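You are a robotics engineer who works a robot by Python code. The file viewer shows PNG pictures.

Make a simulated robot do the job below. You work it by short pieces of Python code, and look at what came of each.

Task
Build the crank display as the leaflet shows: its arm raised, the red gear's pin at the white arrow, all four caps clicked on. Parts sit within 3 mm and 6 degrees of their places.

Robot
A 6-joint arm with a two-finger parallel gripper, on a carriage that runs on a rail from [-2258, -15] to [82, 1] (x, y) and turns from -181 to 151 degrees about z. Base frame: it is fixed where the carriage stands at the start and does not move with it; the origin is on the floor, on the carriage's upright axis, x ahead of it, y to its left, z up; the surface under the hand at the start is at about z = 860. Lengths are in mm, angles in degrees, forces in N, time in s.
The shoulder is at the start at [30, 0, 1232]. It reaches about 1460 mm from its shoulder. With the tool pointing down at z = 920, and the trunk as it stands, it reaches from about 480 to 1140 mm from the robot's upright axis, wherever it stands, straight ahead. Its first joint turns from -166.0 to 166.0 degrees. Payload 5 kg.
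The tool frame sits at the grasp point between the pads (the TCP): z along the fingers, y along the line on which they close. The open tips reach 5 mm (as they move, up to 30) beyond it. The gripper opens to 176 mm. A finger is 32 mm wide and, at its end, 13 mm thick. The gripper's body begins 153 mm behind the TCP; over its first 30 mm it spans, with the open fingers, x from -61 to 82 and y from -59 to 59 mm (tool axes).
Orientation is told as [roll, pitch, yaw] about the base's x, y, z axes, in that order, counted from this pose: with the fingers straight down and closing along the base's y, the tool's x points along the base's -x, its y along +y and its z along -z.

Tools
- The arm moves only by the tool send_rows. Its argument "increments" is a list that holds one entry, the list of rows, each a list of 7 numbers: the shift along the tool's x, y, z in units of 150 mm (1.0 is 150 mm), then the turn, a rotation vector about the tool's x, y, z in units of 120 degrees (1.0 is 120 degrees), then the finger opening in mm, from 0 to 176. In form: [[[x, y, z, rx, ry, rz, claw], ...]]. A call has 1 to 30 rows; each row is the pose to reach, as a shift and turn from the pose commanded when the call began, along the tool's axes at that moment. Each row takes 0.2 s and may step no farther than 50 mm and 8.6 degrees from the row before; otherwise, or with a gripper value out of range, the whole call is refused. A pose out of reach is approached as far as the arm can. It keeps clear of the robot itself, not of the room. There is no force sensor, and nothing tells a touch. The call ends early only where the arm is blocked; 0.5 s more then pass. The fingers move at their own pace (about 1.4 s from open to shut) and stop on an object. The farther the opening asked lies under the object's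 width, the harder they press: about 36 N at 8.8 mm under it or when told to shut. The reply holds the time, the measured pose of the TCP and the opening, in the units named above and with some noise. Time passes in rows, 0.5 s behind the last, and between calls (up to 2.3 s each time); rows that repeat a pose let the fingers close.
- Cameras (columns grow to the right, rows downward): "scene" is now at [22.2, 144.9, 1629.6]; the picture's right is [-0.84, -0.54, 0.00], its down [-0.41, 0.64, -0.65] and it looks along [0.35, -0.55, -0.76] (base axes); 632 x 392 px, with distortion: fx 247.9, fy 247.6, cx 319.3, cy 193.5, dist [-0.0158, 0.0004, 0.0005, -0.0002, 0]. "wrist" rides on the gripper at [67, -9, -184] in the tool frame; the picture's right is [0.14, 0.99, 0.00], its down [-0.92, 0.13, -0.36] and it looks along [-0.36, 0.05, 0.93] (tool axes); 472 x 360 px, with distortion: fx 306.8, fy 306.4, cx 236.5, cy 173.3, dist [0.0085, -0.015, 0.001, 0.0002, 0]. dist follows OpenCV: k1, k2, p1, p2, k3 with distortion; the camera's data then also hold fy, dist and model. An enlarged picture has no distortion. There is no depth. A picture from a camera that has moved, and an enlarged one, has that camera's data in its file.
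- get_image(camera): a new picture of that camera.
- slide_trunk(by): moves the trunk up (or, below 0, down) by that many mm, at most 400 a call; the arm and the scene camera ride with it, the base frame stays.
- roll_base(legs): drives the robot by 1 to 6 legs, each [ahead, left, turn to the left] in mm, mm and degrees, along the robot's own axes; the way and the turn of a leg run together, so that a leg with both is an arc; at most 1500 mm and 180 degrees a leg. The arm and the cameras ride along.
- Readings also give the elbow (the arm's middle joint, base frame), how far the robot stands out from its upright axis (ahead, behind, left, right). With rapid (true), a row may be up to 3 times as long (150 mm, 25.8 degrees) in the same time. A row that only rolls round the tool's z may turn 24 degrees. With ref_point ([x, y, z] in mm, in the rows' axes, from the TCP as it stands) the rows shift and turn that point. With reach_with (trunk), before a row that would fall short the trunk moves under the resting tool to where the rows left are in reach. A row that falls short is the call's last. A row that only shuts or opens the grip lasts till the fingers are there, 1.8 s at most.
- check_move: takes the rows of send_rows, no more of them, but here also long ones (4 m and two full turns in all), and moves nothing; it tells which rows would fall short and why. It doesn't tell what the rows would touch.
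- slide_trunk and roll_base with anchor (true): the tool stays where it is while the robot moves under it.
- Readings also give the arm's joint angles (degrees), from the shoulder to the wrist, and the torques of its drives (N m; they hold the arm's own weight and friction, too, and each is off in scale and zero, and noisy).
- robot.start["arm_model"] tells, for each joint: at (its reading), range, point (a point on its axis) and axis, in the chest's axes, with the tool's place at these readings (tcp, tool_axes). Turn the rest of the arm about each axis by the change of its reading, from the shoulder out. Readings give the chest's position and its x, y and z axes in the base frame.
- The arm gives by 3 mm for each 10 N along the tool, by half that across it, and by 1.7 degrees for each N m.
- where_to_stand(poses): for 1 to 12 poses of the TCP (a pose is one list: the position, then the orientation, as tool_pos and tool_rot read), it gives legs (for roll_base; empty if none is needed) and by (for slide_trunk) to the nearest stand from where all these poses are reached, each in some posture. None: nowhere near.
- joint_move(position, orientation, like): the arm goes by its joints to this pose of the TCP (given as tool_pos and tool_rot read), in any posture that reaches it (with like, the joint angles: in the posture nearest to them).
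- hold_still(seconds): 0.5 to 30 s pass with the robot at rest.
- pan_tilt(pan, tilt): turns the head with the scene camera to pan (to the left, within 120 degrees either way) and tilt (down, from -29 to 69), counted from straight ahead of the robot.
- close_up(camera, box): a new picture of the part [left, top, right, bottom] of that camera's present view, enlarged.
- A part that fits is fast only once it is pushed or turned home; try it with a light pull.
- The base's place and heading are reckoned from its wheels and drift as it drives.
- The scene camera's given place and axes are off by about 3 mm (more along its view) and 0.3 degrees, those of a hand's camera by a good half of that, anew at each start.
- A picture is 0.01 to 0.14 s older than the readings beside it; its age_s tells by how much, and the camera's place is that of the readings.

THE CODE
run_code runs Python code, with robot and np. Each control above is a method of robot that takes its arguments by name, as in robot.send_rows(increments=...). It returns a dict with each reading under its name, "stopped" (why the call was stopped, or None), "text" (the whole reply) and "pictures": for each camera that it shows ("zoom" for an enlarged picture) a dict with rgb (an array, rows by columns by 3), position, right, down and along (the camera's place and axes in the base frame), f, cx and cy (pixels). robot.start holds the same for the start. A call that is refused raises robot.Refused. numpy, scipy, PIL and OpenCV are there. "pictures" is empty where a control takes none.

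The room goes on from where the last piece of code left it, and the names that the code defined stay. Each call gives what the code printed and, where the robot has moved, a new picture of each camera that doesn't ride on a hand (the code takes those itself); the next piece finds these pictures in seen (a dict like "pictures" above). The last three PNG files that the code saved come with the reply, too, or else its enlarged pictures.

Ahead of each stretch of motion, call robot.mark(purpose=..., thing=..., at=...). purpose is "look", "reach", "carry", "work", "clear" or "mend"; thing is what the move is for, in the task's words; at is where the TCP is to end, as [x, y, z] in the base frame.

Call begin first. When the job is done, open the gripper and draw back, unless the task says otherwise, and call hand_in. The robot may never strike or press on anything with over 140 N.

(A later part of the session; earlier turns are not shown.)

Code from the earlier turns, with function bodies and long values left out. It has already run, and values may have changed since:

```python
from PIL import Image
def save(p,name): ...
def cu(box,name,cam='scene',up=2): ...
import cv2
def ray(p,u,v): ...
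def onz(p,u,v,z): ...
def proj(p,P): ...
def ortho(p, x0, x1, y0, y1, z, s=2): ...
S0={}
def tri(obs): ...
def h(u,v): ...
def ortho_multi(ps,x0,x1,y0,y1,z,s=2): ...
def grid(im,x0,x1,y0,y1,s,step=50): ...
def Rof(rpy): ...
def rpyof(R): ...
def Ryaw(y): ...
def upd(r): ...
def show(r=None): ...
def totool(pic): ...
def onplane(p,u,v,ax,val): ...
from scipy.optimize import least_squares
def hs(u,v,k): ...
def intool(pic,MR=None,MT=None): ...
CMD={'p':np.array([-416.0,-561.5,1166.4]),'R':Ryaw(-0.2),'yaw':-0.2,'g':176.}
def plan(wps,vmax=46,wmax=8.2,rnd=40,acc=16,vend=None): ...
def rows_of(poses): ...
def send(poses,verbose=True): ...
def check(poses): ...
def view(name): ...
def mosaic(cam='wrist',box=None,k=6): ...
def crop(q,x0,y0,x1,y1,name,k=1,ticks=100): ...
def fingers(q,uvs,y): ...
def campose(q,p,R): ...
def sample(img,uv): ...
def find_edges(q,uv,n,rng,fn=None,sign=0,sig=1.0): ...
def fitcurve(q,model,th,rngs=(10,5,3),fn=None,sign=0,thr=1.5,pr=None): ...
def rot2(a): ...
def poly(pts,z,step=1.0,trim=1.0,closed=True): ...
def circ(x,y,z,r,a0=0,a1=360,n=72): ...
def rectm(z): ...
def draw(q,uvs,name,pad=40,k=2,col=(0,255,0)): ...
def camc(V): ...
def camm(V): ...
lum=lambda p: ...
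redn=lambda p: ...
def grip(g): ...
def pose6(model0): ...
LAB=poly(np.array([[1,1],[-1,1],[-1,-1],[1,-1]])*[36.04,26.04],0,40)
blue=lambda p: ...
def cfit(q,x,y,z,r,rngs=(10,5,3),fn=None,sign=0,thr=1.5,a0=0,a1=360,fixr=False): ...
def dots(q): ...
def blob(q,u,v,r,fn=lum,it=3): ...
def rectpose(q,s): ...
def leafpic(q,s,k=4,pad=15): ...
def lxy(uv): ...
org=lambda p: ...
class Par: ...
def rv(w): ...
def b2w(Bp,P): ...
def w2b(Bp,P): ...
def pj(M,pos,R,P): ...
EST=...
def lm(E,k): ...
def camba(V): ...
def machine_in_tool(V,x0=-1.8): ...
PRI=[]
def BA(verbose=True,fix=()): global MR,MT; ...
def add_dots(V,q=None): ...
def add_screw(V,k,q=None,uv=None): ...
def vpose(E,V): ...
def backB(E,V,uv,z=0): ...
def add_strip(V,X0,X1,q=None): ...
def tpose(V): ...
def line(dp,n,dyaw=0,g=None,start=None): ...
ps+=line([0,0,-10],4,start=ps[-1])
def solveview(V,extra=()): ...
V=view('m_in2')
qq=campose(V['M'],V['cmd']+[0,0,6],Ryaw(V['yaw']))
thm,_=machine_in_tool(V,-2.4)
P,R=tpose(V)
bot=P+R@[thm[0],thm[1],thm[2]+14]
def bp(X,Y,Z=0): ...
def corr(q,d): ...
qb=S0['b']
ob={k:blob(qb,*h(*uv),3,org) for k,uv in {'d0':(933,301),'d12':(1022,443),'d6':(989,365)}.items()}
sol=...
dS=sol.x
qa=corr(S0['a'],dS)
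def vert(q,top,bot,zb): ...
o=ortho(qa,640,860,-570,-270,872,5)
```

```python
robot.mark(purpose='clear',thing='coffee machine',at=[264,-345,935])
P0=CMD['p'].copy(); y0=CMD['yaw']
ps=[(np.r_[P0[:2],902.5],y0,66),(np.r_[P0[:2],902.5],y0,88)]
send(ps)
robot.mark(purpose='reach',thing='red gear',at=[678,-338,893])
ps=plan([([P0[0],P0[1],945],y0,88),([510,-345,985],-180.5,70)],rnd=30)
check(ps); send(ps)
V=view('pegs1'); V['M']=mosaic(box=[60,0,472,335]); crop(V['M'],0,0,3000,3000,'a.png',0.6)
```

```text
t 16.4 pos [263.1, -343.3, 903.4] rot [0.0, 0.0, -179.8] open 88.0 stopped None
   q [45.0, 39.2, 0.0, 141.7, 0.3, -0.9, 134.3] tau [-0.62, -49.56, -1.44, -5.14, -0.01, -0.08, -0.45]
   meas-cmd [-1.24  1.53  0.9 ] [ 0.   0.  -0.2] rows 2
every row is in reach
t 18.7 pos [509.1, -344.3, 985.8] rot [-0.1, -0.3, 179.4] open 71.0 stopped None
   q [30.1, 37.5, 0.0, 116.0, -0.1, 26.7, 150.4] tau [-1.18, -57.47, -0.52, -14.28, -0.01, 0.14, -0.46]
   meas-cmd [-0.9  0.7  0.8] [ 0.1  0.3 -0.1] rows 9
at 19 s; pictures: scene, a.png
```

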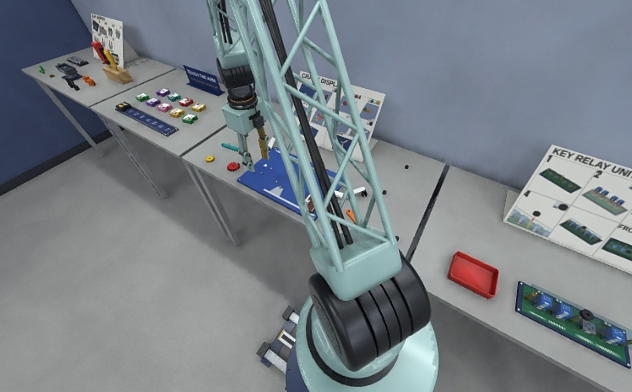

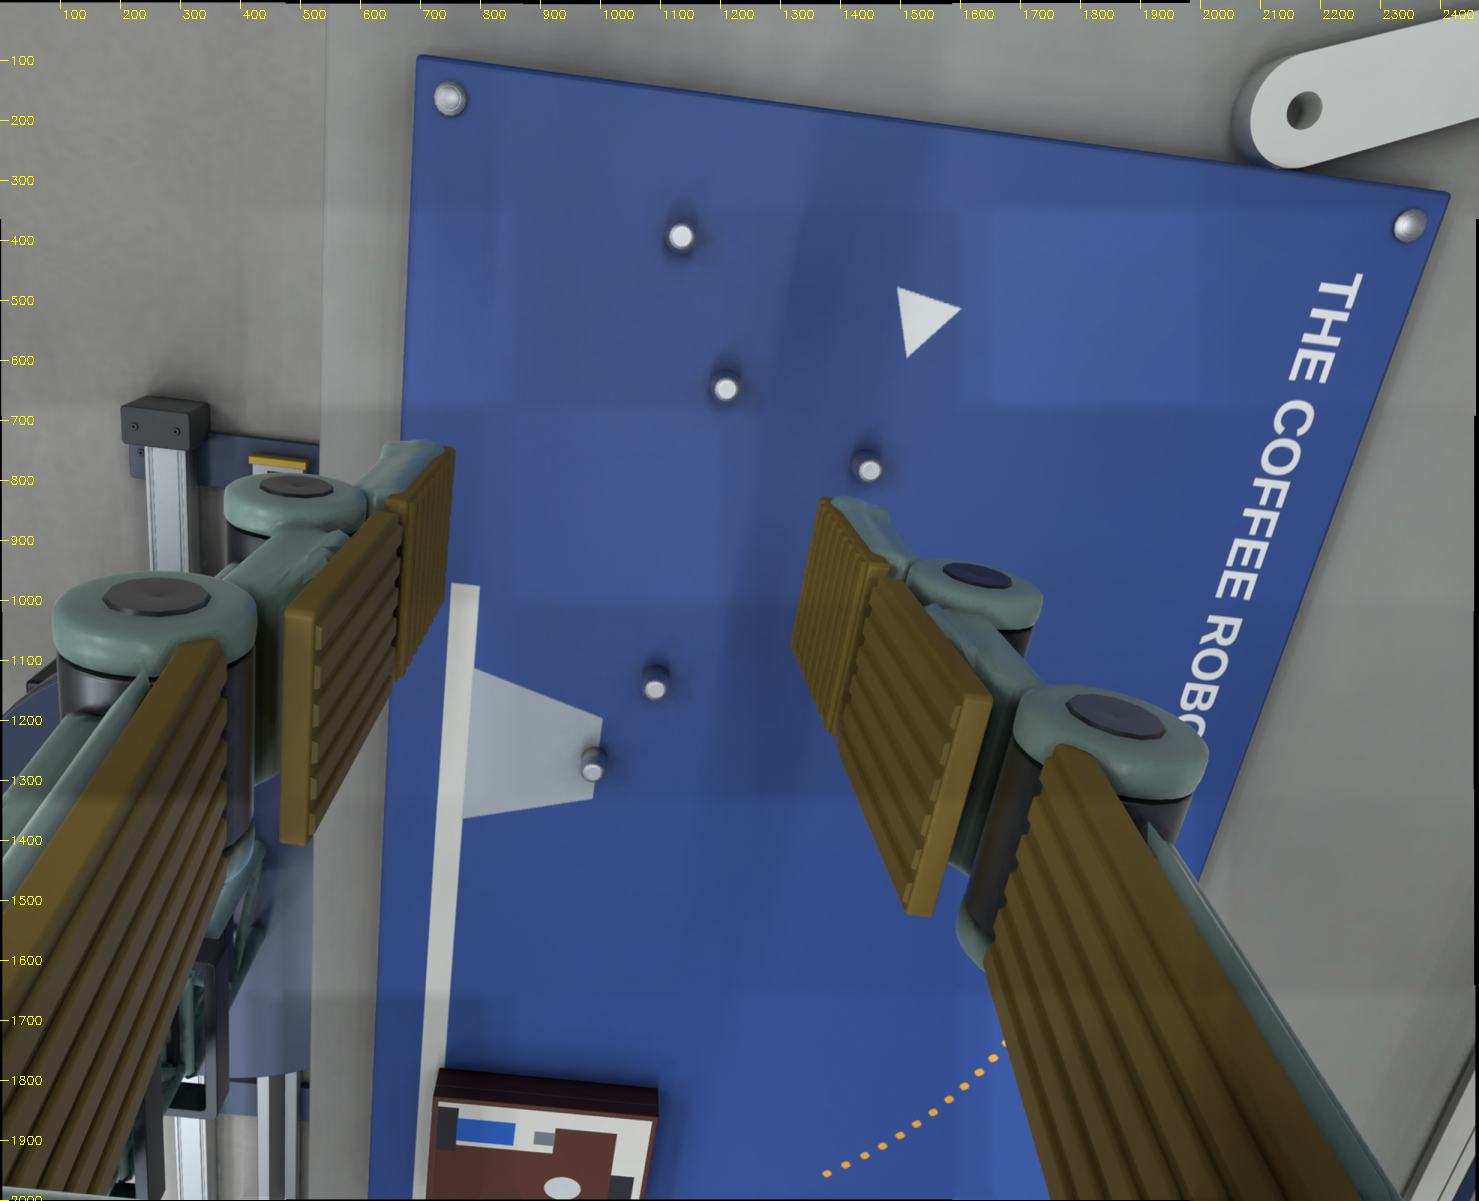

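```python
V7=V; V['obs']={}; q=camc(V); zb=EST['B'][2]
def patch(q,c,half,k=8,Z=0,Bp=None):
    Bp=EST['B'] if Bp is None else Bp
    t=(np.arange(int(2*half*k)+1))/k-half; X,Y=np.meshgrid(c[0]+t,c[1]-t)
    uv=proj(q,b2w(Bp,np.stack([X,Y,0*X+Z],-1))).astype(np.float32)
    return cv2.remap(q['rgb'],uv[...,0],uv[...,1],cv2.INTER_CUBIC)
def add_peg(V,k,q=None,uv=None,rng=(8,4,2)):
    q=q or camc(V); P=lm(EST,k)
    if uv is not None: P=onz(q,*uv,P[2])
    th,inf=cfit(q,P[0],P[1],P[2],2.7,rng,fn=lambda p:p[...,0],thr=6); print(k,th.round(2),round(inf['rms'],2),round(inf['frac'],2))
    if inf['frac']>0.75: V['obs'][k]=inf['c']
    return inf
ims=[]
for k,uv in dict(pG=(681,237),pY=(726,389),pR=(870,470),pT=(655,689),pW=(593,771)).items():
    inf=add_peg(V,k,q,np.array(uv)/0.6,(5,3,2)); ims.append(cv2.resize(draw(q,[inf['uv']],None,pad=25,k=4),(320,320)))
add_screw(V,'sBL',q,np.array((450,98))/0.6); add_screw(V,'sTL',q,np.array((1410,225))/0.6)
# dots: index from the end
dd=[(827,1174),(846,1165),(865,1156),(883,1146),(900,1135),(917,1124),(933,1112),(949,1099),(964,1086),(979,1072),(993,1058)]
for i,uv in enumerate(dd):
    P=onz(q,*np.array(uv)/0.6,zb); th,inf=cfit(q,P[0],P[1],zb,1.6,(3,2),fn=blue); V['obs']['d%d'%(12-i)]=inf['c']
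add_strip(V,130,280,q)
def polyfit_(q,uvs,z,closed=True,fn=lambda p:p[...,0],thr=8):
    P=np.array([onz(q,*uv,z)[:2] for uv in uvs]); th,inf=fitcurve(q,lambda t: poly(t.reshape(-1,2),z,20,closed=closed),P.ravel(),(5,3,2),fn=fn,thr=thr,pr=lambda x:(x-P.ravel())*0.05)
    print('poly',inf['rms'],inf['frac']); return proj(q,np.c_[th.reshape(-1,2),np.full(len(uvs),z)])
a=polyfit_(q,np.array([(907,358),(961,309),(897,287)])/0.6,zb)
for i in range(3): V['obs']['a%d'%i]=a[i]
a=polyfit_(q,np.array([(446,650),(452,583),(480,586),(475,660)])/0.6,zb,False); V['obs']['stL']=(a[1]+a[2])/2
for k,uv in dict(t0=(474,668),t1=(602,718),t2=(593,798),t3=(463,818)).items():
    V['obs'][k]=np.array(uv)/0.6; EST[k]=w2b(EST['B'],onz(q,*V['obs'][k],zb))[:2]
for k,uv in dict(x0=(1338,291),x1=(1311,367),x2=(1287,440),x3=(1262,515),x4=(1226,630)).items():
    V['obs'][k]=np.array(uv)/0.6; EST[k]=w2b(EST['B'],onz(q,*V['obs'][k],zb))[:2]
Image.fromarray(np.concatenate(ims,1)).save('a.png')
# seated machine fixes the scale between board and machine
thm7,inf=fitcurve(q,lambda t: pose6(LAB)(np.r_[t,0,0]),[*bp(331,51.8)[:2],zb+13.5,270.3],rngs=(12,6,3,2),fn=lum,thr=14); print('machine',w2b(EST['B'],thm7[:3]),thm7[3],inf['rms'],inf['frac'])
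BA()
```

```text
pG [ 567.69 -350.55    2.7 ] 0.58 0.81
pY [ 532.15 -367.43    2.71] 0.64 0.89
pR [ 515.73 -408.87    2.73] 0.55 0.9
pT [ 445.15 -360.76    2.73] 0.52 0.94
pW [ 416.16 -345.97    2.74] 0.48 0.97
sBL [ 591.71 -290.93    3.99] 0.26 1.0
sTL [ 593.49 -533.78    4.12] 0.7 0.9861111111111112
strip [11.96 11.94  8.18] 0.21192797136515285 0.85
poly 0.2296868297961883 1.0
poly 0.031416631905514816 1.0
machine [323.68614619  51.05012697  19.82507244] 270.2211230828618 0.09332923998520541 0.61875
m_hi [-0.67  0.12  0.27  0.18  0.46 -0.05] []
m_lo [ 0.6  -0.67 -0.1   0.15  0.2  -0.1 ] []
m_mid [-0.34  0.71 -1.2  -0.03  0.07  0.04] []
m_pre [-0.06 -0.24  0.68  0.13 -0.02 -0.1 ] []
m_in [-0.34  0.08  1.66 -0.06 -0.07 -0.22] []
m_in2 [-0.35  0.15  6.11 -0.05 -0.06 -0.22] []
pegs1 [ 0.36  0.15  0.02  0.16  0.22 -0.01] []
mount [-1.6    0.306 -0.028 -0.022 -0.036  0.18 ] +- [0.48 0.33 1.5  0.07 0.05 0.11]
B [ 591.67  -290.414  874.043  180.443] +- [0.71 0.7  1.63 0.11]
WH [372.334 242.346] +- [0.58 0.4 ]
zs [0.572] +- [0.19]
off [-1.306  0.705  0.632] +- [0.53 0.54 0.55]
mach [ 276.479 -591.562  875.398   20.069] +- [0.53 0.56 1.58 0.11]
leaf [0.978 0.987 0.015 0.053] +- [0.   0.   0.16 0.16]
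st [371.696  11.631 322.258  11.   ] +- [0.59 0.09 0.51 1.  ]
hp [7.] +- [0.4]
pA [340.181  39.893] +- [0.55 0.16]
pB [318.196  73.911] +- [0.51 0.19]
pG [24.382 59.478] +- [0.11 0.16]
pY [59.939 76.067] +- [0.16 0.19]
pT [146.832  68.835] +- [0.32 0.18]
pW [175.731  53.847] +- [0.37 0.17]
pR [ 76.61  117.226] +- [0.19 0.25]
hq [9.725] +- [0.53]
stL [124.848  11.686] +- [0.28 0.13]
a0 [ 47.558 123.369] +- [0.11 0.24]
a1 [ 33.406 134.881] +- [0.09 0.26]
a2 [ 30.123 117.015] +- [0.09 0.23]
t0 [150.765  15.884] +- [0.3 0.1]
t1 [162.535  55.091] +- [0.31 0.14]
t2 [190.238  55.345] +- [0.35 0.14]
t3 [202.207  15.896] +- [0.39 0.11]
x0 [ 17.538 230.553] +- [0.08 0.4 ]
x1 [ 37.045 230.313] +- [0.1  0.39]
x2 [ 56.665 230.593] +- [0.12 0.39]
x3 [ 77.871 230.801] +- [0.15 0.39]
x4 [112.542 231.813] +- [0.2  0.39]
at 19 s; pictures: a.png
```

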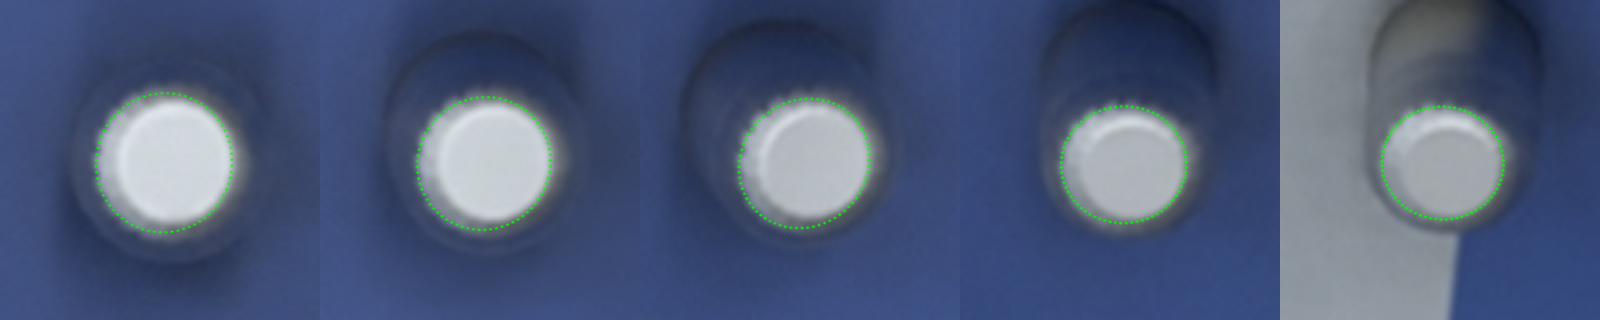

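```python
q=camba(V7); zb=EST['B'][2]
c=np.array([[-28,-38],[28,-38],[28,38],[-28,38]])+[330.3,51.85]
top=b2w(EST['B'],poly(c,13.2,30)[0]); botm=b2w(EST['B'],poly(c[[3,0]],0,30,closed=False)[0])
draw(q,[proj(q,top),proj(q,botm),inf['uv'][::4]],'a.png',k=3);
for y in (36,36.5): fingers(V7['M'],np.array([(455,449),(444,601),(822,498),(790,643)])/0.6,y)
```

```text
[ 15.4 -36.   26.2] [-17.  -36.   27.8] [16.  36.  23.7] [-15.7  36.   25.7] 
[ 14.4 -36.5  30. ] [-18.5 -36.5  31.7] [15.5 36.5 26. ] [-16.6  36.5  28. ]
at 19 s; pictures: a.png
```

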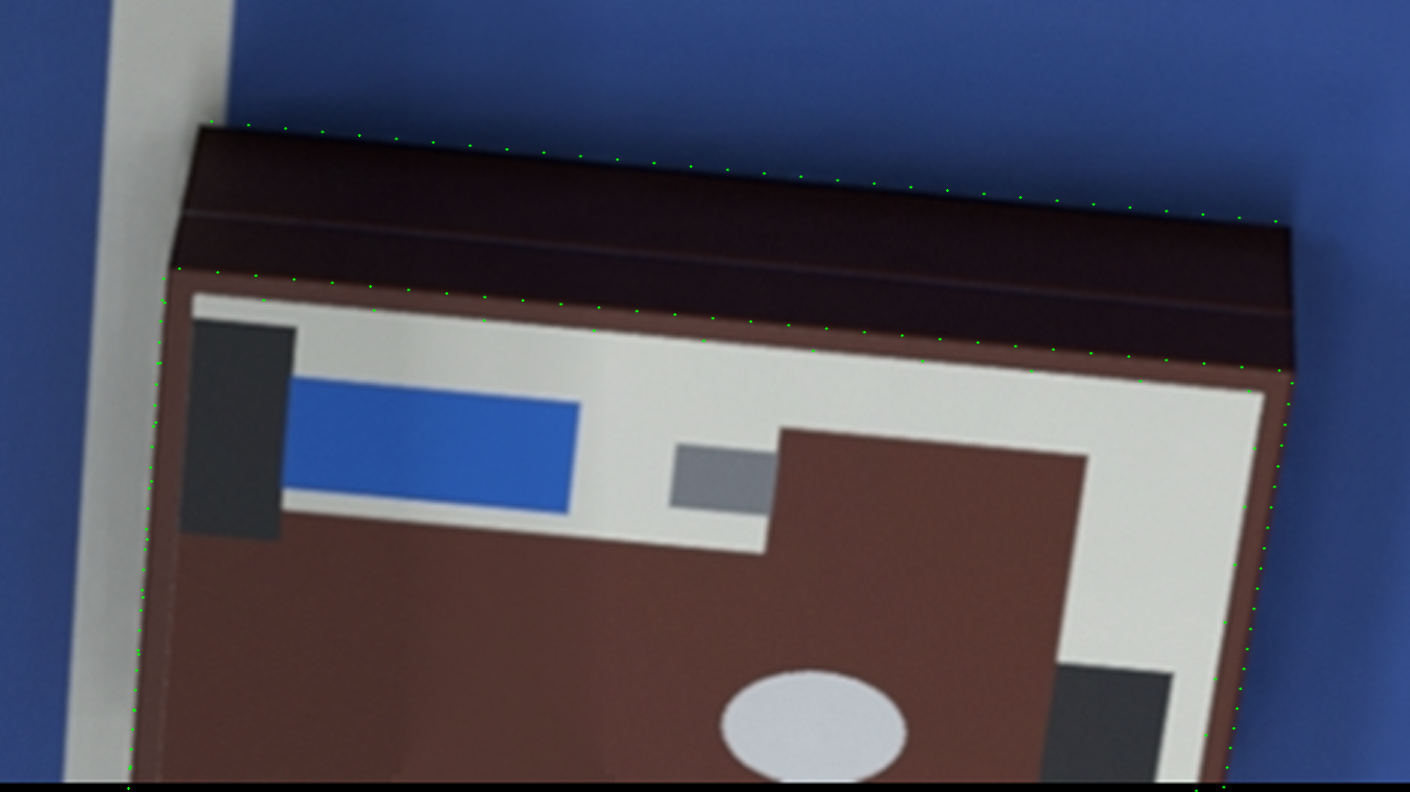

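```python
ZT=862.2
send(plan([([678,-338.3,965],-180.5,70),([678,-338.3,930],-180.5,68)],rnd=30))
V=view('r_lo'); V['M']=mosaic(box=[90,0,400,300]); crop(V['M'],0,0,3000,3000,'a.png',0.7)
```

```text
t 20.8 pos [677.6, -334.8, 930.6] rot [0.0, 0.1, 179.3] open 68.3 stopped None
   q [23.7, 49.1, 0.0, 95.9, 0.0, 35.0, 156.8] tau [-1.32, -70.25, -0.43, -14.84, 0.15, -0.24, -0.36]
   meas-cmd [-0.4  3.5  0.6] [-0.  -0.1 -0.2] rows 7
at 21 s; pictures: scene, a.png
```

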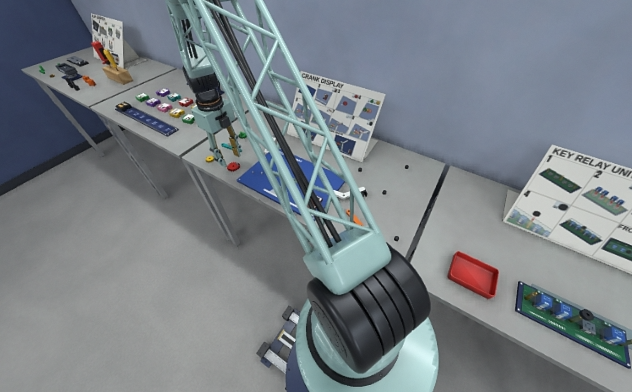

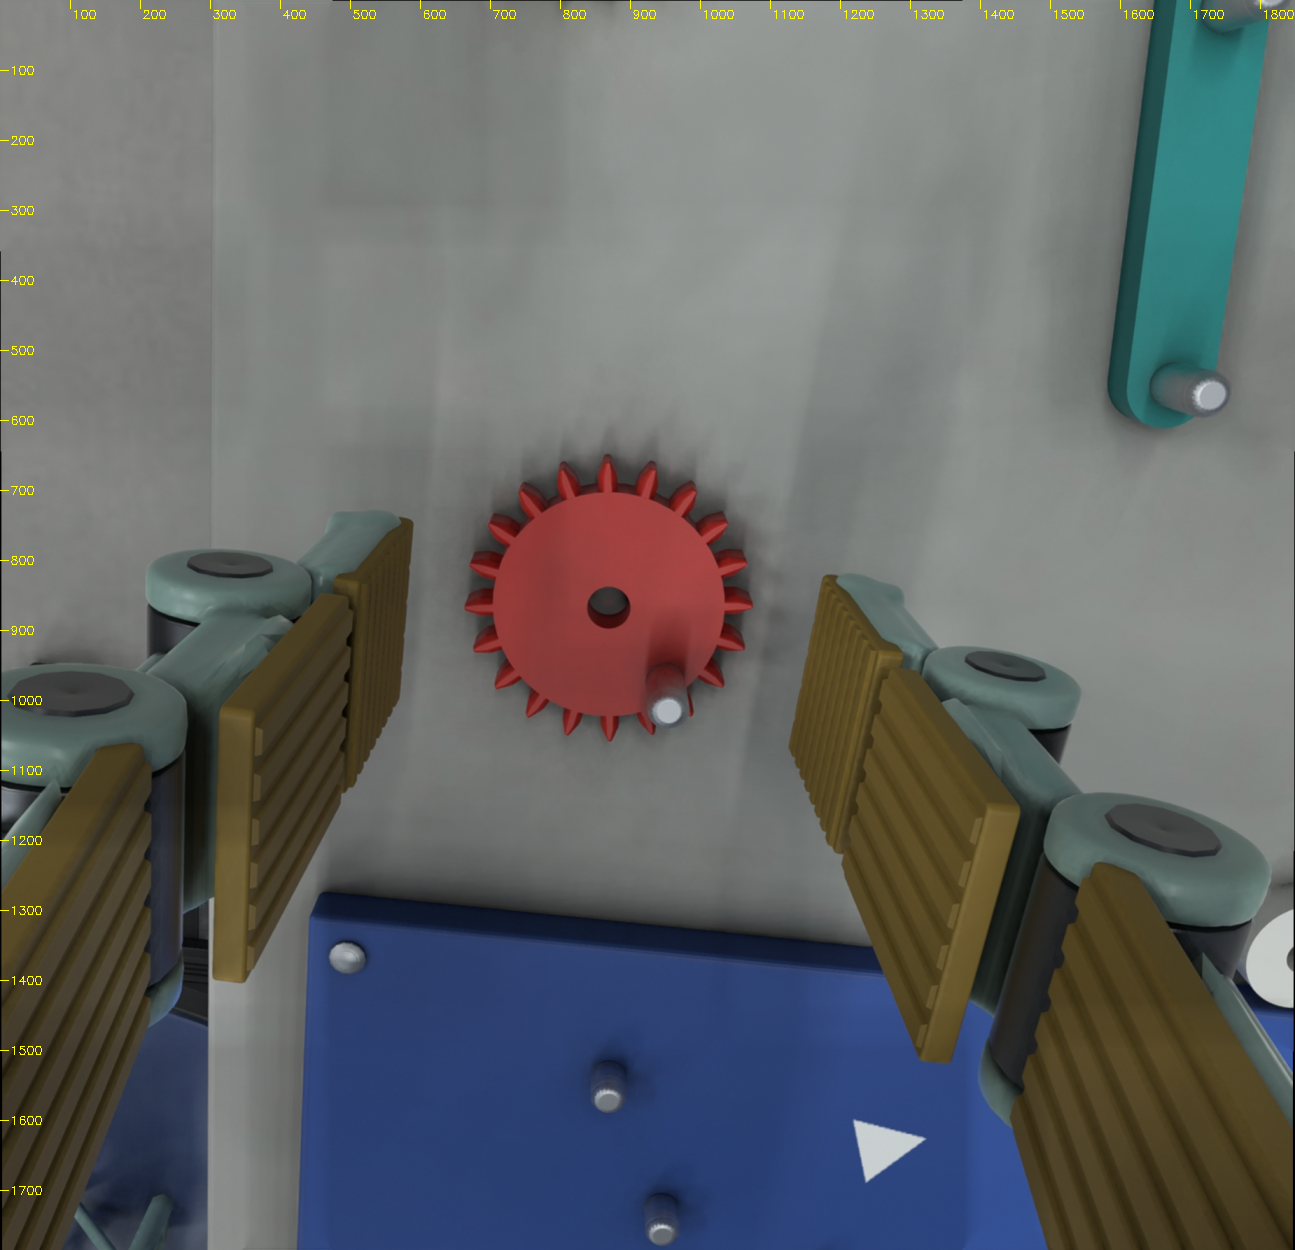

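```python
V8=V; V['obs']={}; q=camc(V); zb=EST['B'][2]
add_screw(V,'sBL',q,np.array((347,957))/0.7)
add_peg(V,'pG',q,np.array((607,1100))/0.7,(4,2)); add_peg(V,'pY',q,np.array((661,1234))/0.7,(4,2))
a=polyfit_(q,np.array([(866,1182),(926,1138),(853,1120)])/0.7,zb)
for i in range(3): V['obs']['a%d'%i]=a[i]
for k in('pG','pY'): V['obs'].pop(k,None)
BA()
def gearfit(q,c,z,N,rdisc,col,zt=None):
    th,inf=cfit(q,c[0],c[1],z,4.3,(12,6,3),fn=col,thr=3); hole=th; print('hole',th.round(2),round(inf['rms'],2),round(inf['frac'],2))
    th2,inf2=cfit(q,th[0],th[1],z,rdisc,(6,3,2),fn=lambda p:p.max(-1) ,thr=2); print('disc',th2.round(2),round(inf2['rms'],2),round(inf2['frac'],2))
    # tooth phase
    a=np.radians(np.arange(0,360,0.5)); out=[]
    for rr in (rdisc+2.0,rdisc+3.2):
        s=col(sample(q['rgb'],proj(q,np.stack([th[0]+rr*np.cos(a),th[1]+rr*np.sin(a),0*a+(zt if zt is not None else z)],-1))))
        out.append(np.degrees(np.angle((s*np.exp(1j*N*a)).sum()))/N)
    print('tooth phase',np.round(out,2),'pitch',360/N)
    return hole,th2,out[-1],[inf['uv'],inf2['uv']]
q=camba(V); z=ZT+10
red=lambda p:p[...,0]-0.5*(p[...,1]+p[...,2])
hole,disc,ph,uvs=gearfit(q,onz(q,608/0.7,607/0.7,z),z,20,22.7,red,z-1.5)
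P=onz(q,668/0.7,711/0.7,z+18); th,inf=cfit(q,P[0],P[1],z+18,2.5,(4,2),fn=lum); print('pin',th.round(2),np.linalg.norm(th[:2]-hole[:2]),np.degrees(np.arctan2(*(th[:2]-hole[:2])[::-1])))
draw(q,uvs+[inf['uv']],'a.png',pad=70,k=2.5)
P,R=tpose(V); print('tool',P,'gear in tool',R.T@(np.r_[hole[:2],z]-P))
```

```text
sBL [ 589.45 -292.75    4.11] 0.47 1.0
pG [ 566.26 -352.46    2.83] 0.74 0.85
pY [ 530.57 -369.73    3.05] 0.43 0.92
poly 0.16131816092100296 1.0
m_hi [-0.8  -0.07  0.28  0.18  0.46 -0.05] []
m_lo [ 0.49 -0.87 -0.05  0.16  0.2  -0.1 ] []
m_mid [-0.55  0.44 -1.2  -0.03  0.07  0.04] []
m_pre [-0.27 -0.55  0.72  0.13 -0.02 -0.11] []
m_in [-0.53 -0.22  1.72 -0.06 -0.06 -0.22] []
m_in2 [-0.54 -0.15  6.17 -0.05 -0.05 -0.22] []
pegs1 [-0.05 -0.14 -0.06  0.15  0.22 -0.02] []
r_lo [ 1.23  1.59 -0.04  0.05 -0.11 -0.2 ] []
mount [-1.526  0.272 -0.016 -0.038 -0.041  0.184] +- [0.46 0.31 1.5  0.07 0.05 0.09]
B [ 591.287 -290.868  874.335  180.434] +- [0.64 0.57 1.6  0.09]
WH [371.975 242.079] +- [0.44 0.31]
zs [0.565] +- [0.17]
off [-1.1    1.06   0.546] +- [0.5  0.51 0.5 ]
mach [ 276.376 -591.698  875.439   20.057] +- [0.5  0.53 1.57 0.09]
leaf [0.977 0.986 0.011 0.037] +- [0.   0.   0.16 0.16]
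st [371.331  11.597 321.954  11.   ] +- [0.45 0.09 0.4  1.  ]
hp [7.] +- [0.4]
pA [339.854  39.831] +- [0.43 0.15]
pB [317.894  73.808] +- [0.4  0.16]
pG [24.351 59.379] +- [0.1  0.14]
pY [59.874 75.954] +- [0.14 0.16]
pT [146.69  68.73] +- [0.28 0.16]
pW [175.563  53.757] +- [0.33 0.15]
pR [ 76.533 117.078] +- [0.17 0.21]
hq [9.625] +- [0.52]
stL [124.684  11.651] +- [0.22 0.13]
a0 [ 47.51  123.183] +- [0.09 0.18]
a1 [ 33.361 134.708] +- [0.08 0.2 ]
a2 [ 30.076 116.835] +- [0.08 0.18]
t0 [150.57   15.843] +- [0.24 0.09]
t1 [162.335  55.   ] +- [0.24 0.12]
t2 [190.007  55.254] +- [0.27 0.12]
t3 [201.952  15.854] +- [0.3 0.1]
x0 [ 17.513 230.277] +- [0.08 0.3 ]
x1 [ 37.   230.04] +- [0.09 0.3 ]
x2 [ 56.6   230.323] +- [0.11 0.3 ]
x3 [ 77.785 230.533] +- [0.13 0.3 ]
x4 [112.424 231.549] +- [0.16 0.29]
hole [ 675.28 -337.45    4.24] 0.13 1.0
disc [ 675.27 -337.46   22.77] 0.19 0.81
tooth phase [7.6  7.59] pitch 18.0
pin [ 661.9  -350.44    2.38] 18.644881053489836 -135.841112261446
tool [ 679.23253645 -336.71198257  929.9646423 ] gear in tool [-4.05365119  0.83875417 57.75660463]
at 21 s; pictures: a.png
```

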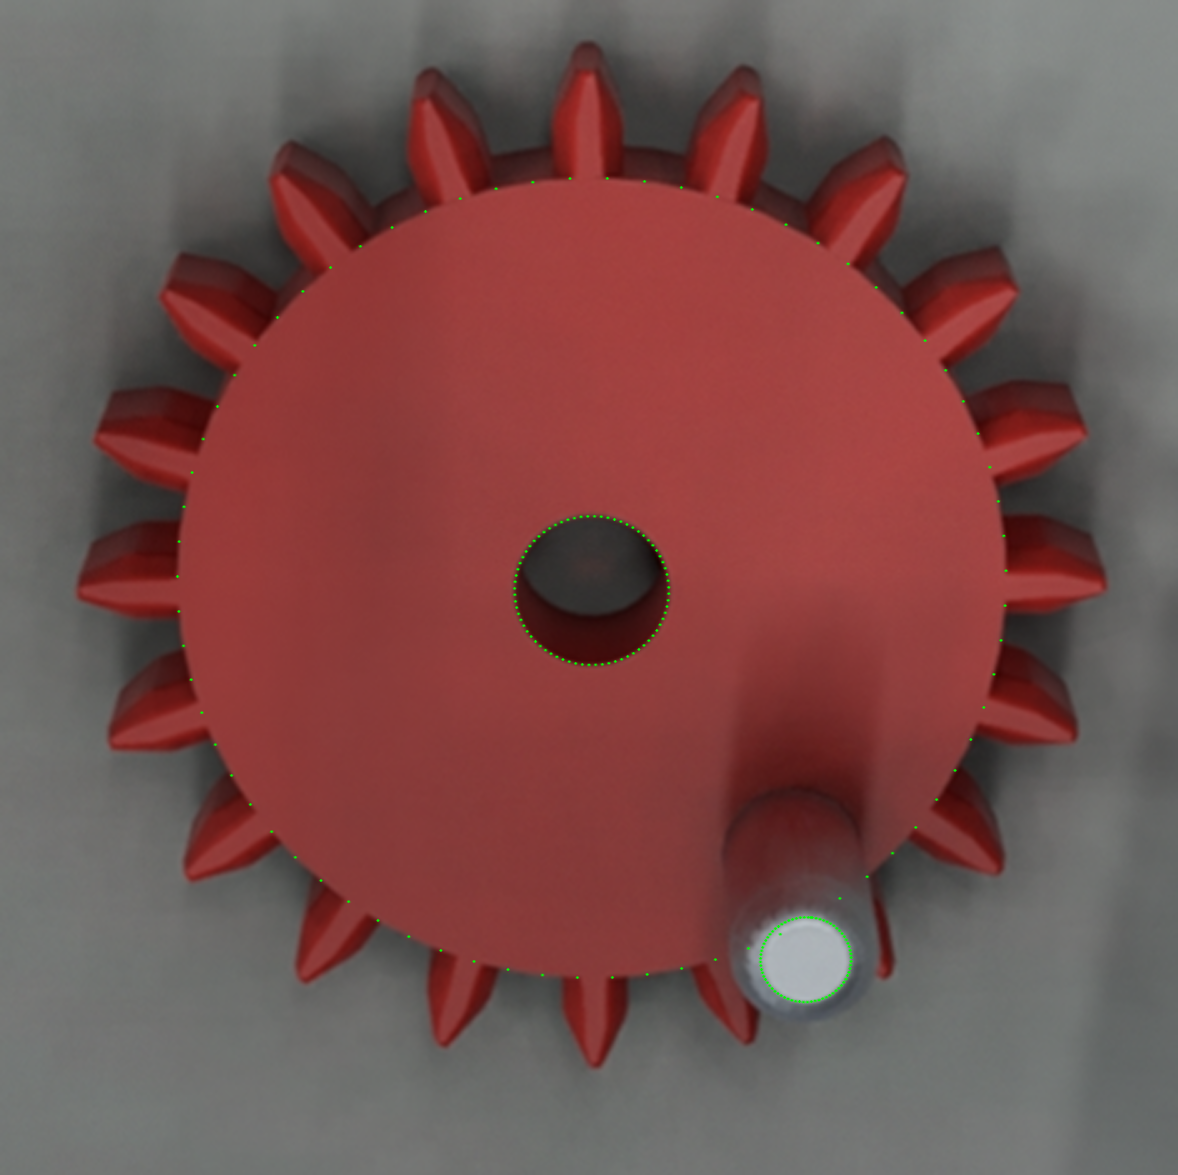

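```python
ps=plan([([674.5,-338.6,892.8],-181.2,66)],acc=12); ps+=[(ps[-1][0],ps[-1][1],66),(ps[-1][0],ps[-1][1],46)]
send(ps)
V=view('r_grip'); V['M']=mosaic(box=[140,90,330,230]); crop(V['M'],0,0,3000,3000,'a.png',1.2)
def held_gear(V,N,rdisc,col,c=(0,0),z=20.5):
    q=intool(V['M'])
    def m(t):
        P1,T1=circ(0,0,0,4.24); P2,T2=circ(0,0,0,rdisc,n=144); return pose6((np.r_[P1,P2],np.r_[T1,T2]))([t[0],t[1],t[2],0,t[3],t[4]])
    h0,_=cfit(q,c[0],c[1],z,4.24,(14,7,3),fn=col,thr=3,fixr=True)
    th,inf=fitcurve(q,m,[h0[0],h0[1],z,0,0],(5,3,2),fn=lambda p:p.max(-1),thr=2,pr=lambda x:x[3:]/0.5)
    a=np.radians(np.arange(0,360,0.5)); out=[]
    for rr in (rdisc+2.0,rdisc+3.2):
        s=col(sample(q['rgb'],proj(q,np.stack([th[0]+rr*np.cos(a),th[1]+rr*np.sin(a),0*a+th[2]+1.5],-1))))
        out.append(np.degrees(np.angle((s*np.exp(1j*N*a)).sum()))/N)
    print('held',th.round(2),round(inf['rms'],2),round(inf['frac'],2),'phase',np.round(out,2)); return th,out[-1],inf
th,ph,inf=held_gear(V,20,22.77,red)
```

```text
t 22.5 pos [674.4, -336.3, 893.2] rot [0.0, 0.1, 178.8] open 56.0 stopped None
   q [23.9, 51.5, 0.0, 96.5, 0.0, 32.1, 157.1] tau [-1.08, -71.76, 0.45, -14.54, 0.06, -0.33, -0.51]
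   meas-cmd [-0.1  2.3  0.4] [-0.  -0.1  0. ] rows 5
held [ 0.45  0.05 20.15 -0.15  0.12] 0.25 0.86 phase [-8.87 -8.87]
at 23 s; pictures: scene, a.png
```

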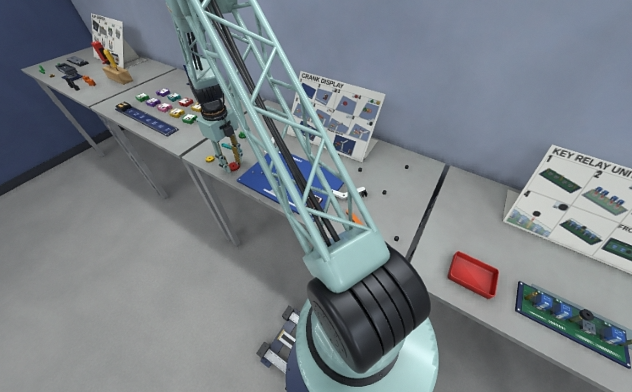

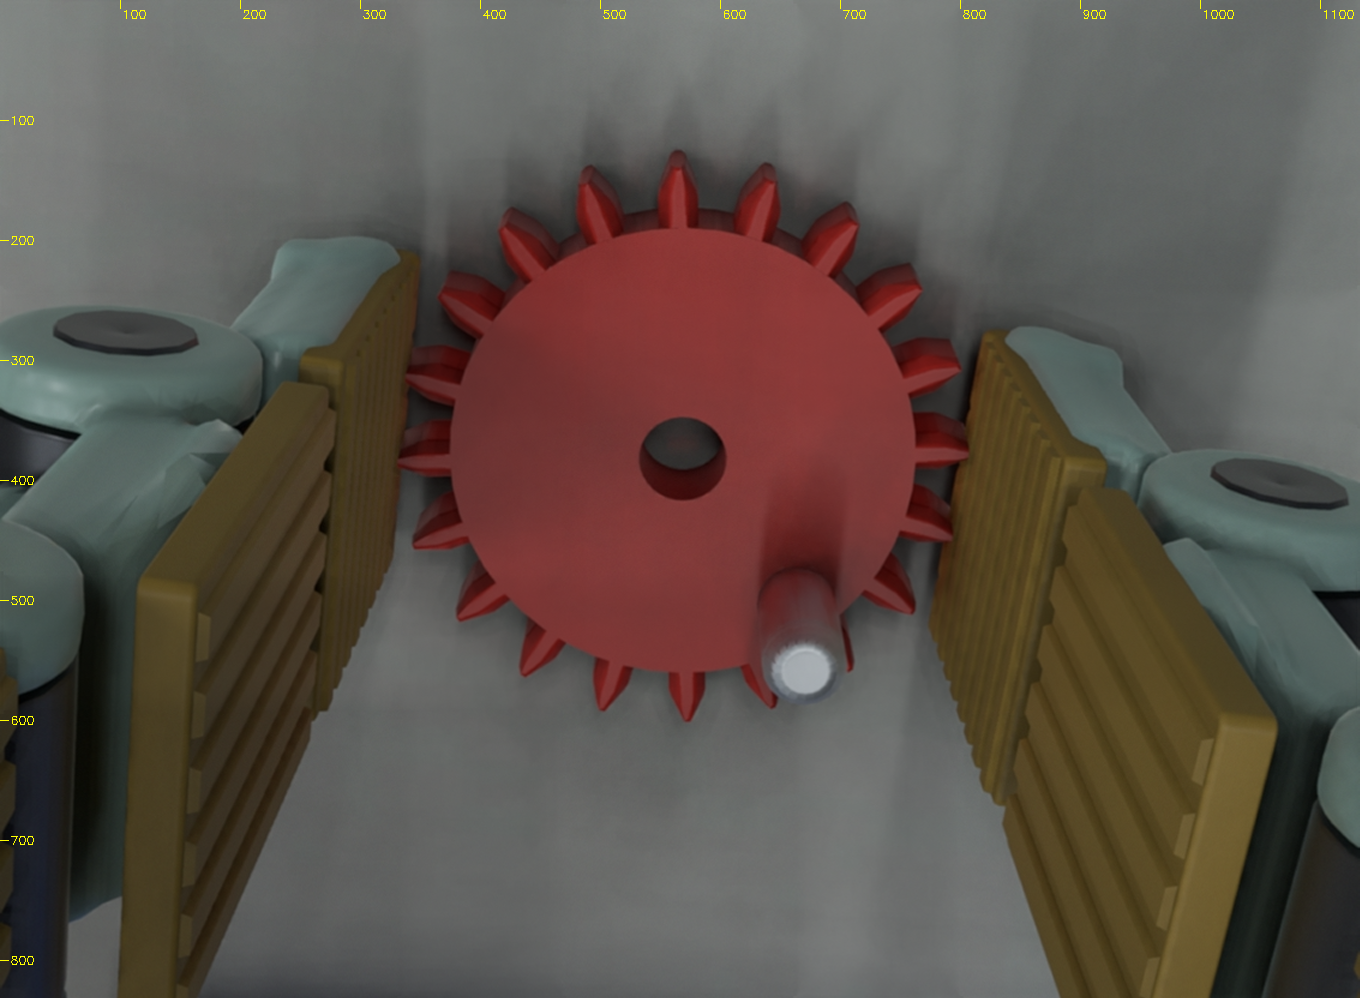

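```python
PB=np.array([0,0.25])
thR,phR=th,ph
yaw=(169.6+EST['B'][3]-360)-180+(phR+144)
tcp=bp(*(EST['pR']+PB))-Ryaw(yaw)@[thR[0],thR[1],0]; tcp[2]=EST['B'][2]+9.6+3+thR[2]+10
print(tcp,yaw)
robot.mark(purpose='carry',thing='red gear',at=[float(tcp[0]),float(tcp[1]),904.5])
P0=CMD['p']
ps=plan([([P0[0],P0[1],935],CMD['yaw'],46),(tcp+[0,0,20],yaw,46),(tcp,yaw,46)],rnd=22); check(ps); send(ps)
V=view('r_pre'); V['M']=mosaic(box=[0,0,472,335]); crop(V['M'],0,0,3000,3000,'a.png',0.5)
```

```text
[ 515.86563226 -409.16676848  917.08261455] -54.83531741493172
every row is in reach
t 26.8 pos [514.0, -408.2, 916.9] rot [-0.3, 0.2, -55.2] open 56.0 stopped None
   q [34.3, 44.7, 0.0, 111.5, -0.3, 24.1, 20.9] tau [1.37, -65.31, -0.12, -11.82, -0.22, -0.1, -0.38]
   meas-cmd [-1.87  0.97 -0.18] [-0.01  0.36 -0.36] rows 19
at 27 s; pictures: scene, a.png
```

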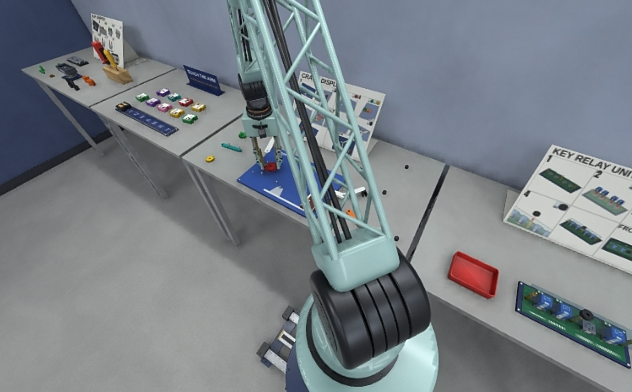

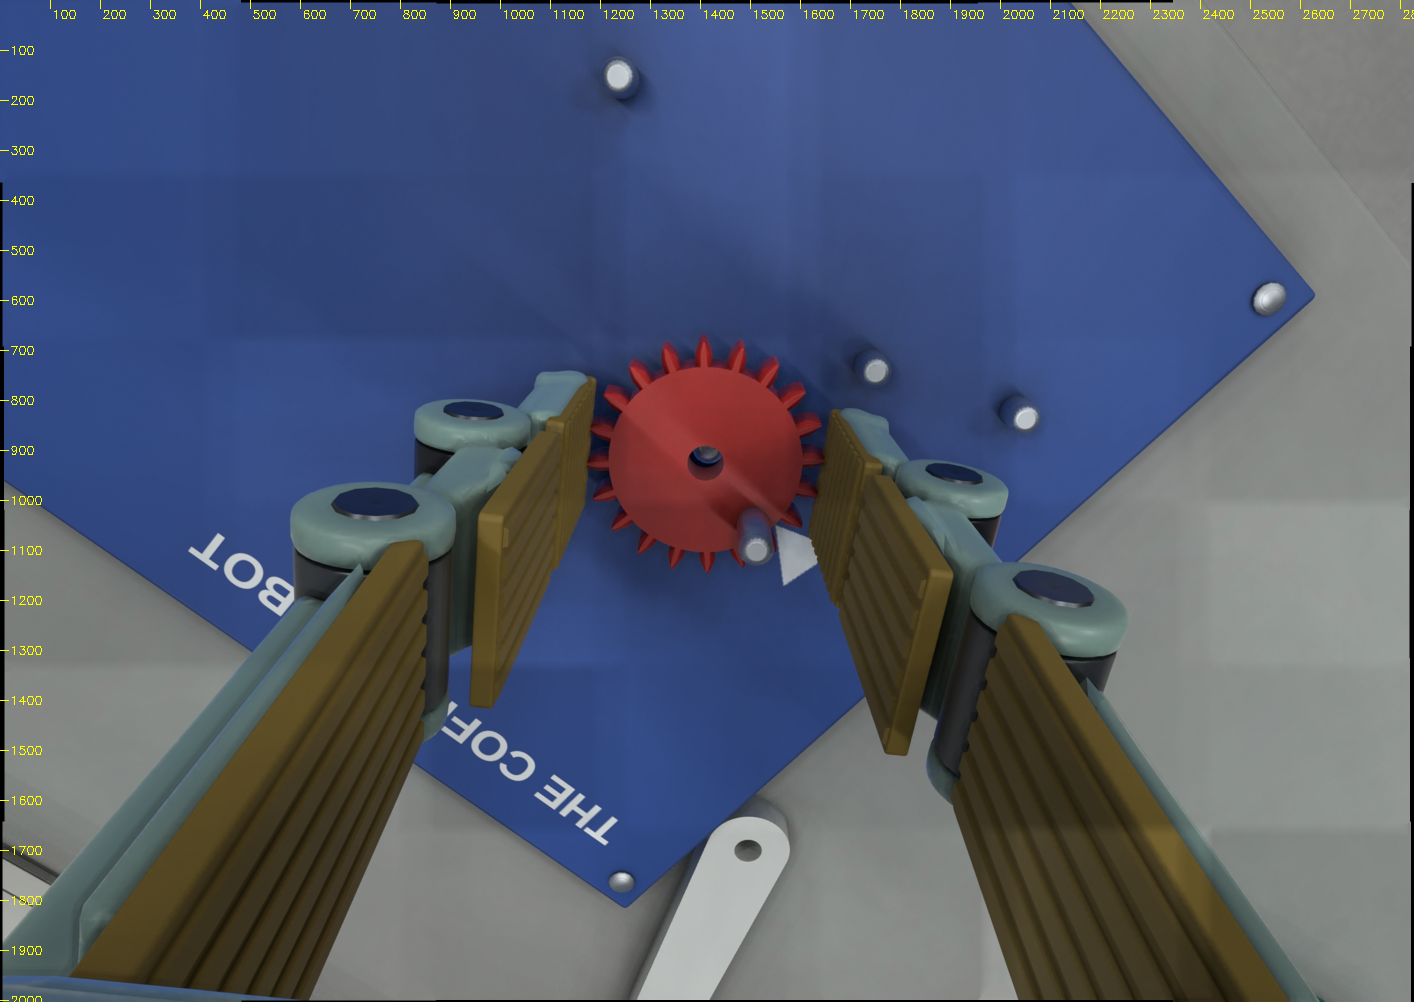

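```python
REF={}
qref=camba(V7)
for k in ['x0','x1','x2','x3','x4']: REF[k]=(patch(qref,EST[k],7),7)
for k in ['a0','a1','a2','t0','t1','t2','t3']: REF[k]=(patch(qref,EST[k],3.5),3.5)
REF['stL']=(patch(qref,EST['stL'],6),6)
def inview(q,P,m=40):
    uv=proj(q,P); return m<uv[0]<q['rgb'].shape[1]-m and m<uv[1]<q['rgb'].shape[0]-m
def add_patches(V,q=None,search=3.,keys=None,minc=0.97):
    q=q or camc(V); Bp=EST[V.get('B','B')]
    for k,(ref,half) in REF.items():
        if keys and k not in keys: continue
        if not inview(q,b2w(Bp,np.r_[EST[k],0])): continue
        pt=patch(q,EST[k],half+search,Bp=Bp)
        f=lambda a: cv2.GaussianBlur(a[...,0].astype(np.float32),(0,0),1.2)
        c=cv2.matchTemplate(f(pt),f(ref),cv2.TM_CCOEFF_NORMED); j,i=np.unravel_index(c.argmax(),c.shape)
        if c.max()<minc or min(i,j)<1 or i>=c.shape[1]-1 or j>=c.shape[0]-1: V['obs'].pop(k,None); continue
        a=c[j-1:j+2,i-1:i+2]; g=np.array([a[1,2]-a[1,0],a[2,1]-a[0,1]])/2
        Hh=np.array([[a[1,2]-2*a[1,1]+a[1,0],(a[2,2]+a[0,0]-a[0,2]-a[2,0])/4],[0,a[2,1]-2*a[1,1]+a[0,1]]]); Hh[1,0]=Hh[0,1]
        o=-np.linalg.solve(Hh,g); d=(np.array([i,j])+o.clip(-1,1))/8-search
        V['obs'][k]=proj(q,b2w(Bp,np.r_[EST[k]+[d[0],-d[1]],0])); print(k,d.round(2),round(float(c.max()),3),end='; ')
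    print()
V9=V; V['obs']={}; add_patches(V)
add_screw(V,'sBL'); add_screw(V,'sTL')
for k in('pT','pY','pG'): add_peg(V,k,rng=(14,8,4,2))
solveview(V)
q=camba(V)
for k,uv in V['obs'].items(): print(k,(proj(q,lm(EST,k))-uv).round(1),end=' ')
th,ph,inf=held_gear(V,20,22.77,red)
P,R=tpose(V); bot=P+R@[th[0],th[1],th[2]+10]; print('gear bottom',w2b(EST['B'],bot).round(2),'peg',EST['pR']+PB)
pk=lm(EST,'pR'); c=circ(*(bp(*(EST['pR']+PB))[:2]),pk[2],2.3)[0]; c2=circ(*(bp(*(EST['pR']+PB))[:2]),pk[2]-2.5,4)[0]
draw(q,[proj(q,c[::3]),proj(q,c2[::3])],'a.png',pad=40,k=7);
```

```text
x0 [-1.98 -0.31] 0.995; x1 [-1.83 -0.28] 0.997; x2 [-1.66 -0.3 ] 0.996; a1 [-1.46  0.35] 0.999; 
sBL [ 592.47 -289.59    4.07] 0.56 0.8472222222222222
sTL [ 595.3  -533.26    4.2 ] 0.75 0.9722222222222222
pT [ 445.26 -360.44    2.71] 0.7 0.81
pY [ 532.79 -366.73    2.69] 0.67 0.81
pG [ 568.22 -349.71    2.71] 0.64 0.81
view [-0.49 -0.51 -1.21 -0.01  0.31 -0.28] +- [0.07 0.05 0.12 0.03 0.1  0.02] max res 3.4
x0 [ 0.1 -0.1] x1 [-0.2 -0. ] x2 [-0.1  0.1] a1 [-0.7 -0.2] sBL [ 0.1 -1.8] sTL [0.1 0.1] pT [0.7 2. ] pY [0.3 0. ] pG [1.9 0.4] held [ 0.41  0.06 20.32 -0.08  0.09] 0.32 0.85 phase [-8.75 -8.75]
gear bottom [ 77.16 117.86  11.21] peg [ 76.5329364  117.32777002]
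at 27 s; pictures: a.png
```

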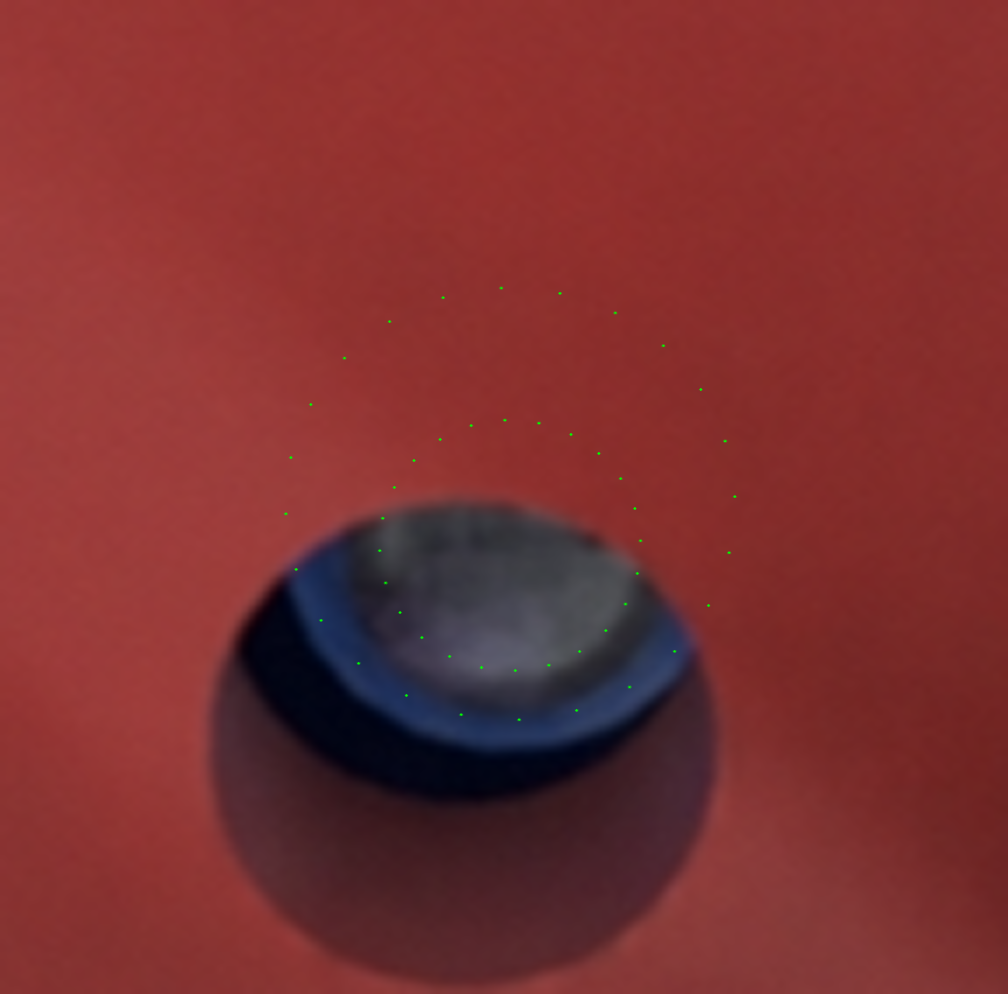

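```python
ps=line([0.5,0.45,-1.5],1,0.3); ps+=line([0,0,-12],4,start=ps[-1]); send(ps)
V=view('r_in'); V['M']=mosaic(box=[90,0,472,335]); V['obs']={}; V['w']=0.4
qq=campose(V['M'],V['cmd']+[-0.5,-0.5,1],Ryaw(V['yaw']))
add_patches(V,qq); add_screw(V,'sBL',qq); add_screw(V,'sTL',qq)
for k in('pT','pY','pG'):
    if inview(qq,lm(EST,k)): add_peg(V,k,qq,rng=(14,8,4,2))
solveview(V)
th,ph,inf=held_gear(V,20,22.77,red)
P,R=tpose(V); bot=P+R@[th[0],th[1],th[2]+10]; d=R@np.r_[rot2(ph+144)@[1,0],0]
print('gear bottom',w2b(EST['B'],bot).round(2),'pin dir',(np.degrees(np.arctan2(d[1],d[0]))-EST['B'][3])%360)
crop(V['M'],400,500,1500,1300,'a.png',1.1)
```

```text
t 28.0 pos [514.7, -408.2, 904.7] rot [-0.2, 0.2, -54.6] open 56.0 stopped None
   q [34.2, 45.7, 0.0, 111.3, -0.4, 23.2, 20.6] tau [-3.06, -62.43, 0.0, -14.15, 0.46, -0.9, -0.6]
   meas-cmd [-1.67  0.52  1.12] [ 0.05  0.28 -0.06] rows 5
x0 [ 0.02 -0.26] 0.999; x1 [ 0.11 -0.19] 0.995; x2 [ 0.18 -0.13] 0.996; a1 [0.2  0.08] 0.998; 
sBL [ 591.16 -290.4     4.07] 0.54 0.7777777777777778
sTL [ 593.15 -533.22    4.21] 0.87 1.0
pT [ 444.27 -360.6     2.69] 0.63 0.82
pY [ 531.28 -367.16    2.71] 0.68 0.71
pG [ 566.75 -350.27    2.7 ] 0.65 0.79
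view [ 0.27 -0.69  0.45 -0.05  0.3  -0.12] +- [0.07 0.05 0.15 0.05 0.11 0.02] max res 4.6
held [ 0.46  0.03 20.19 -0.09  0.01] 0.29 0.86 phase [-8.76 -8.78]
gear bottom [ 75.94 117.6   -0.49] pin dir 169.6866508063295
at 28 s; pictures: scene, a.png
```

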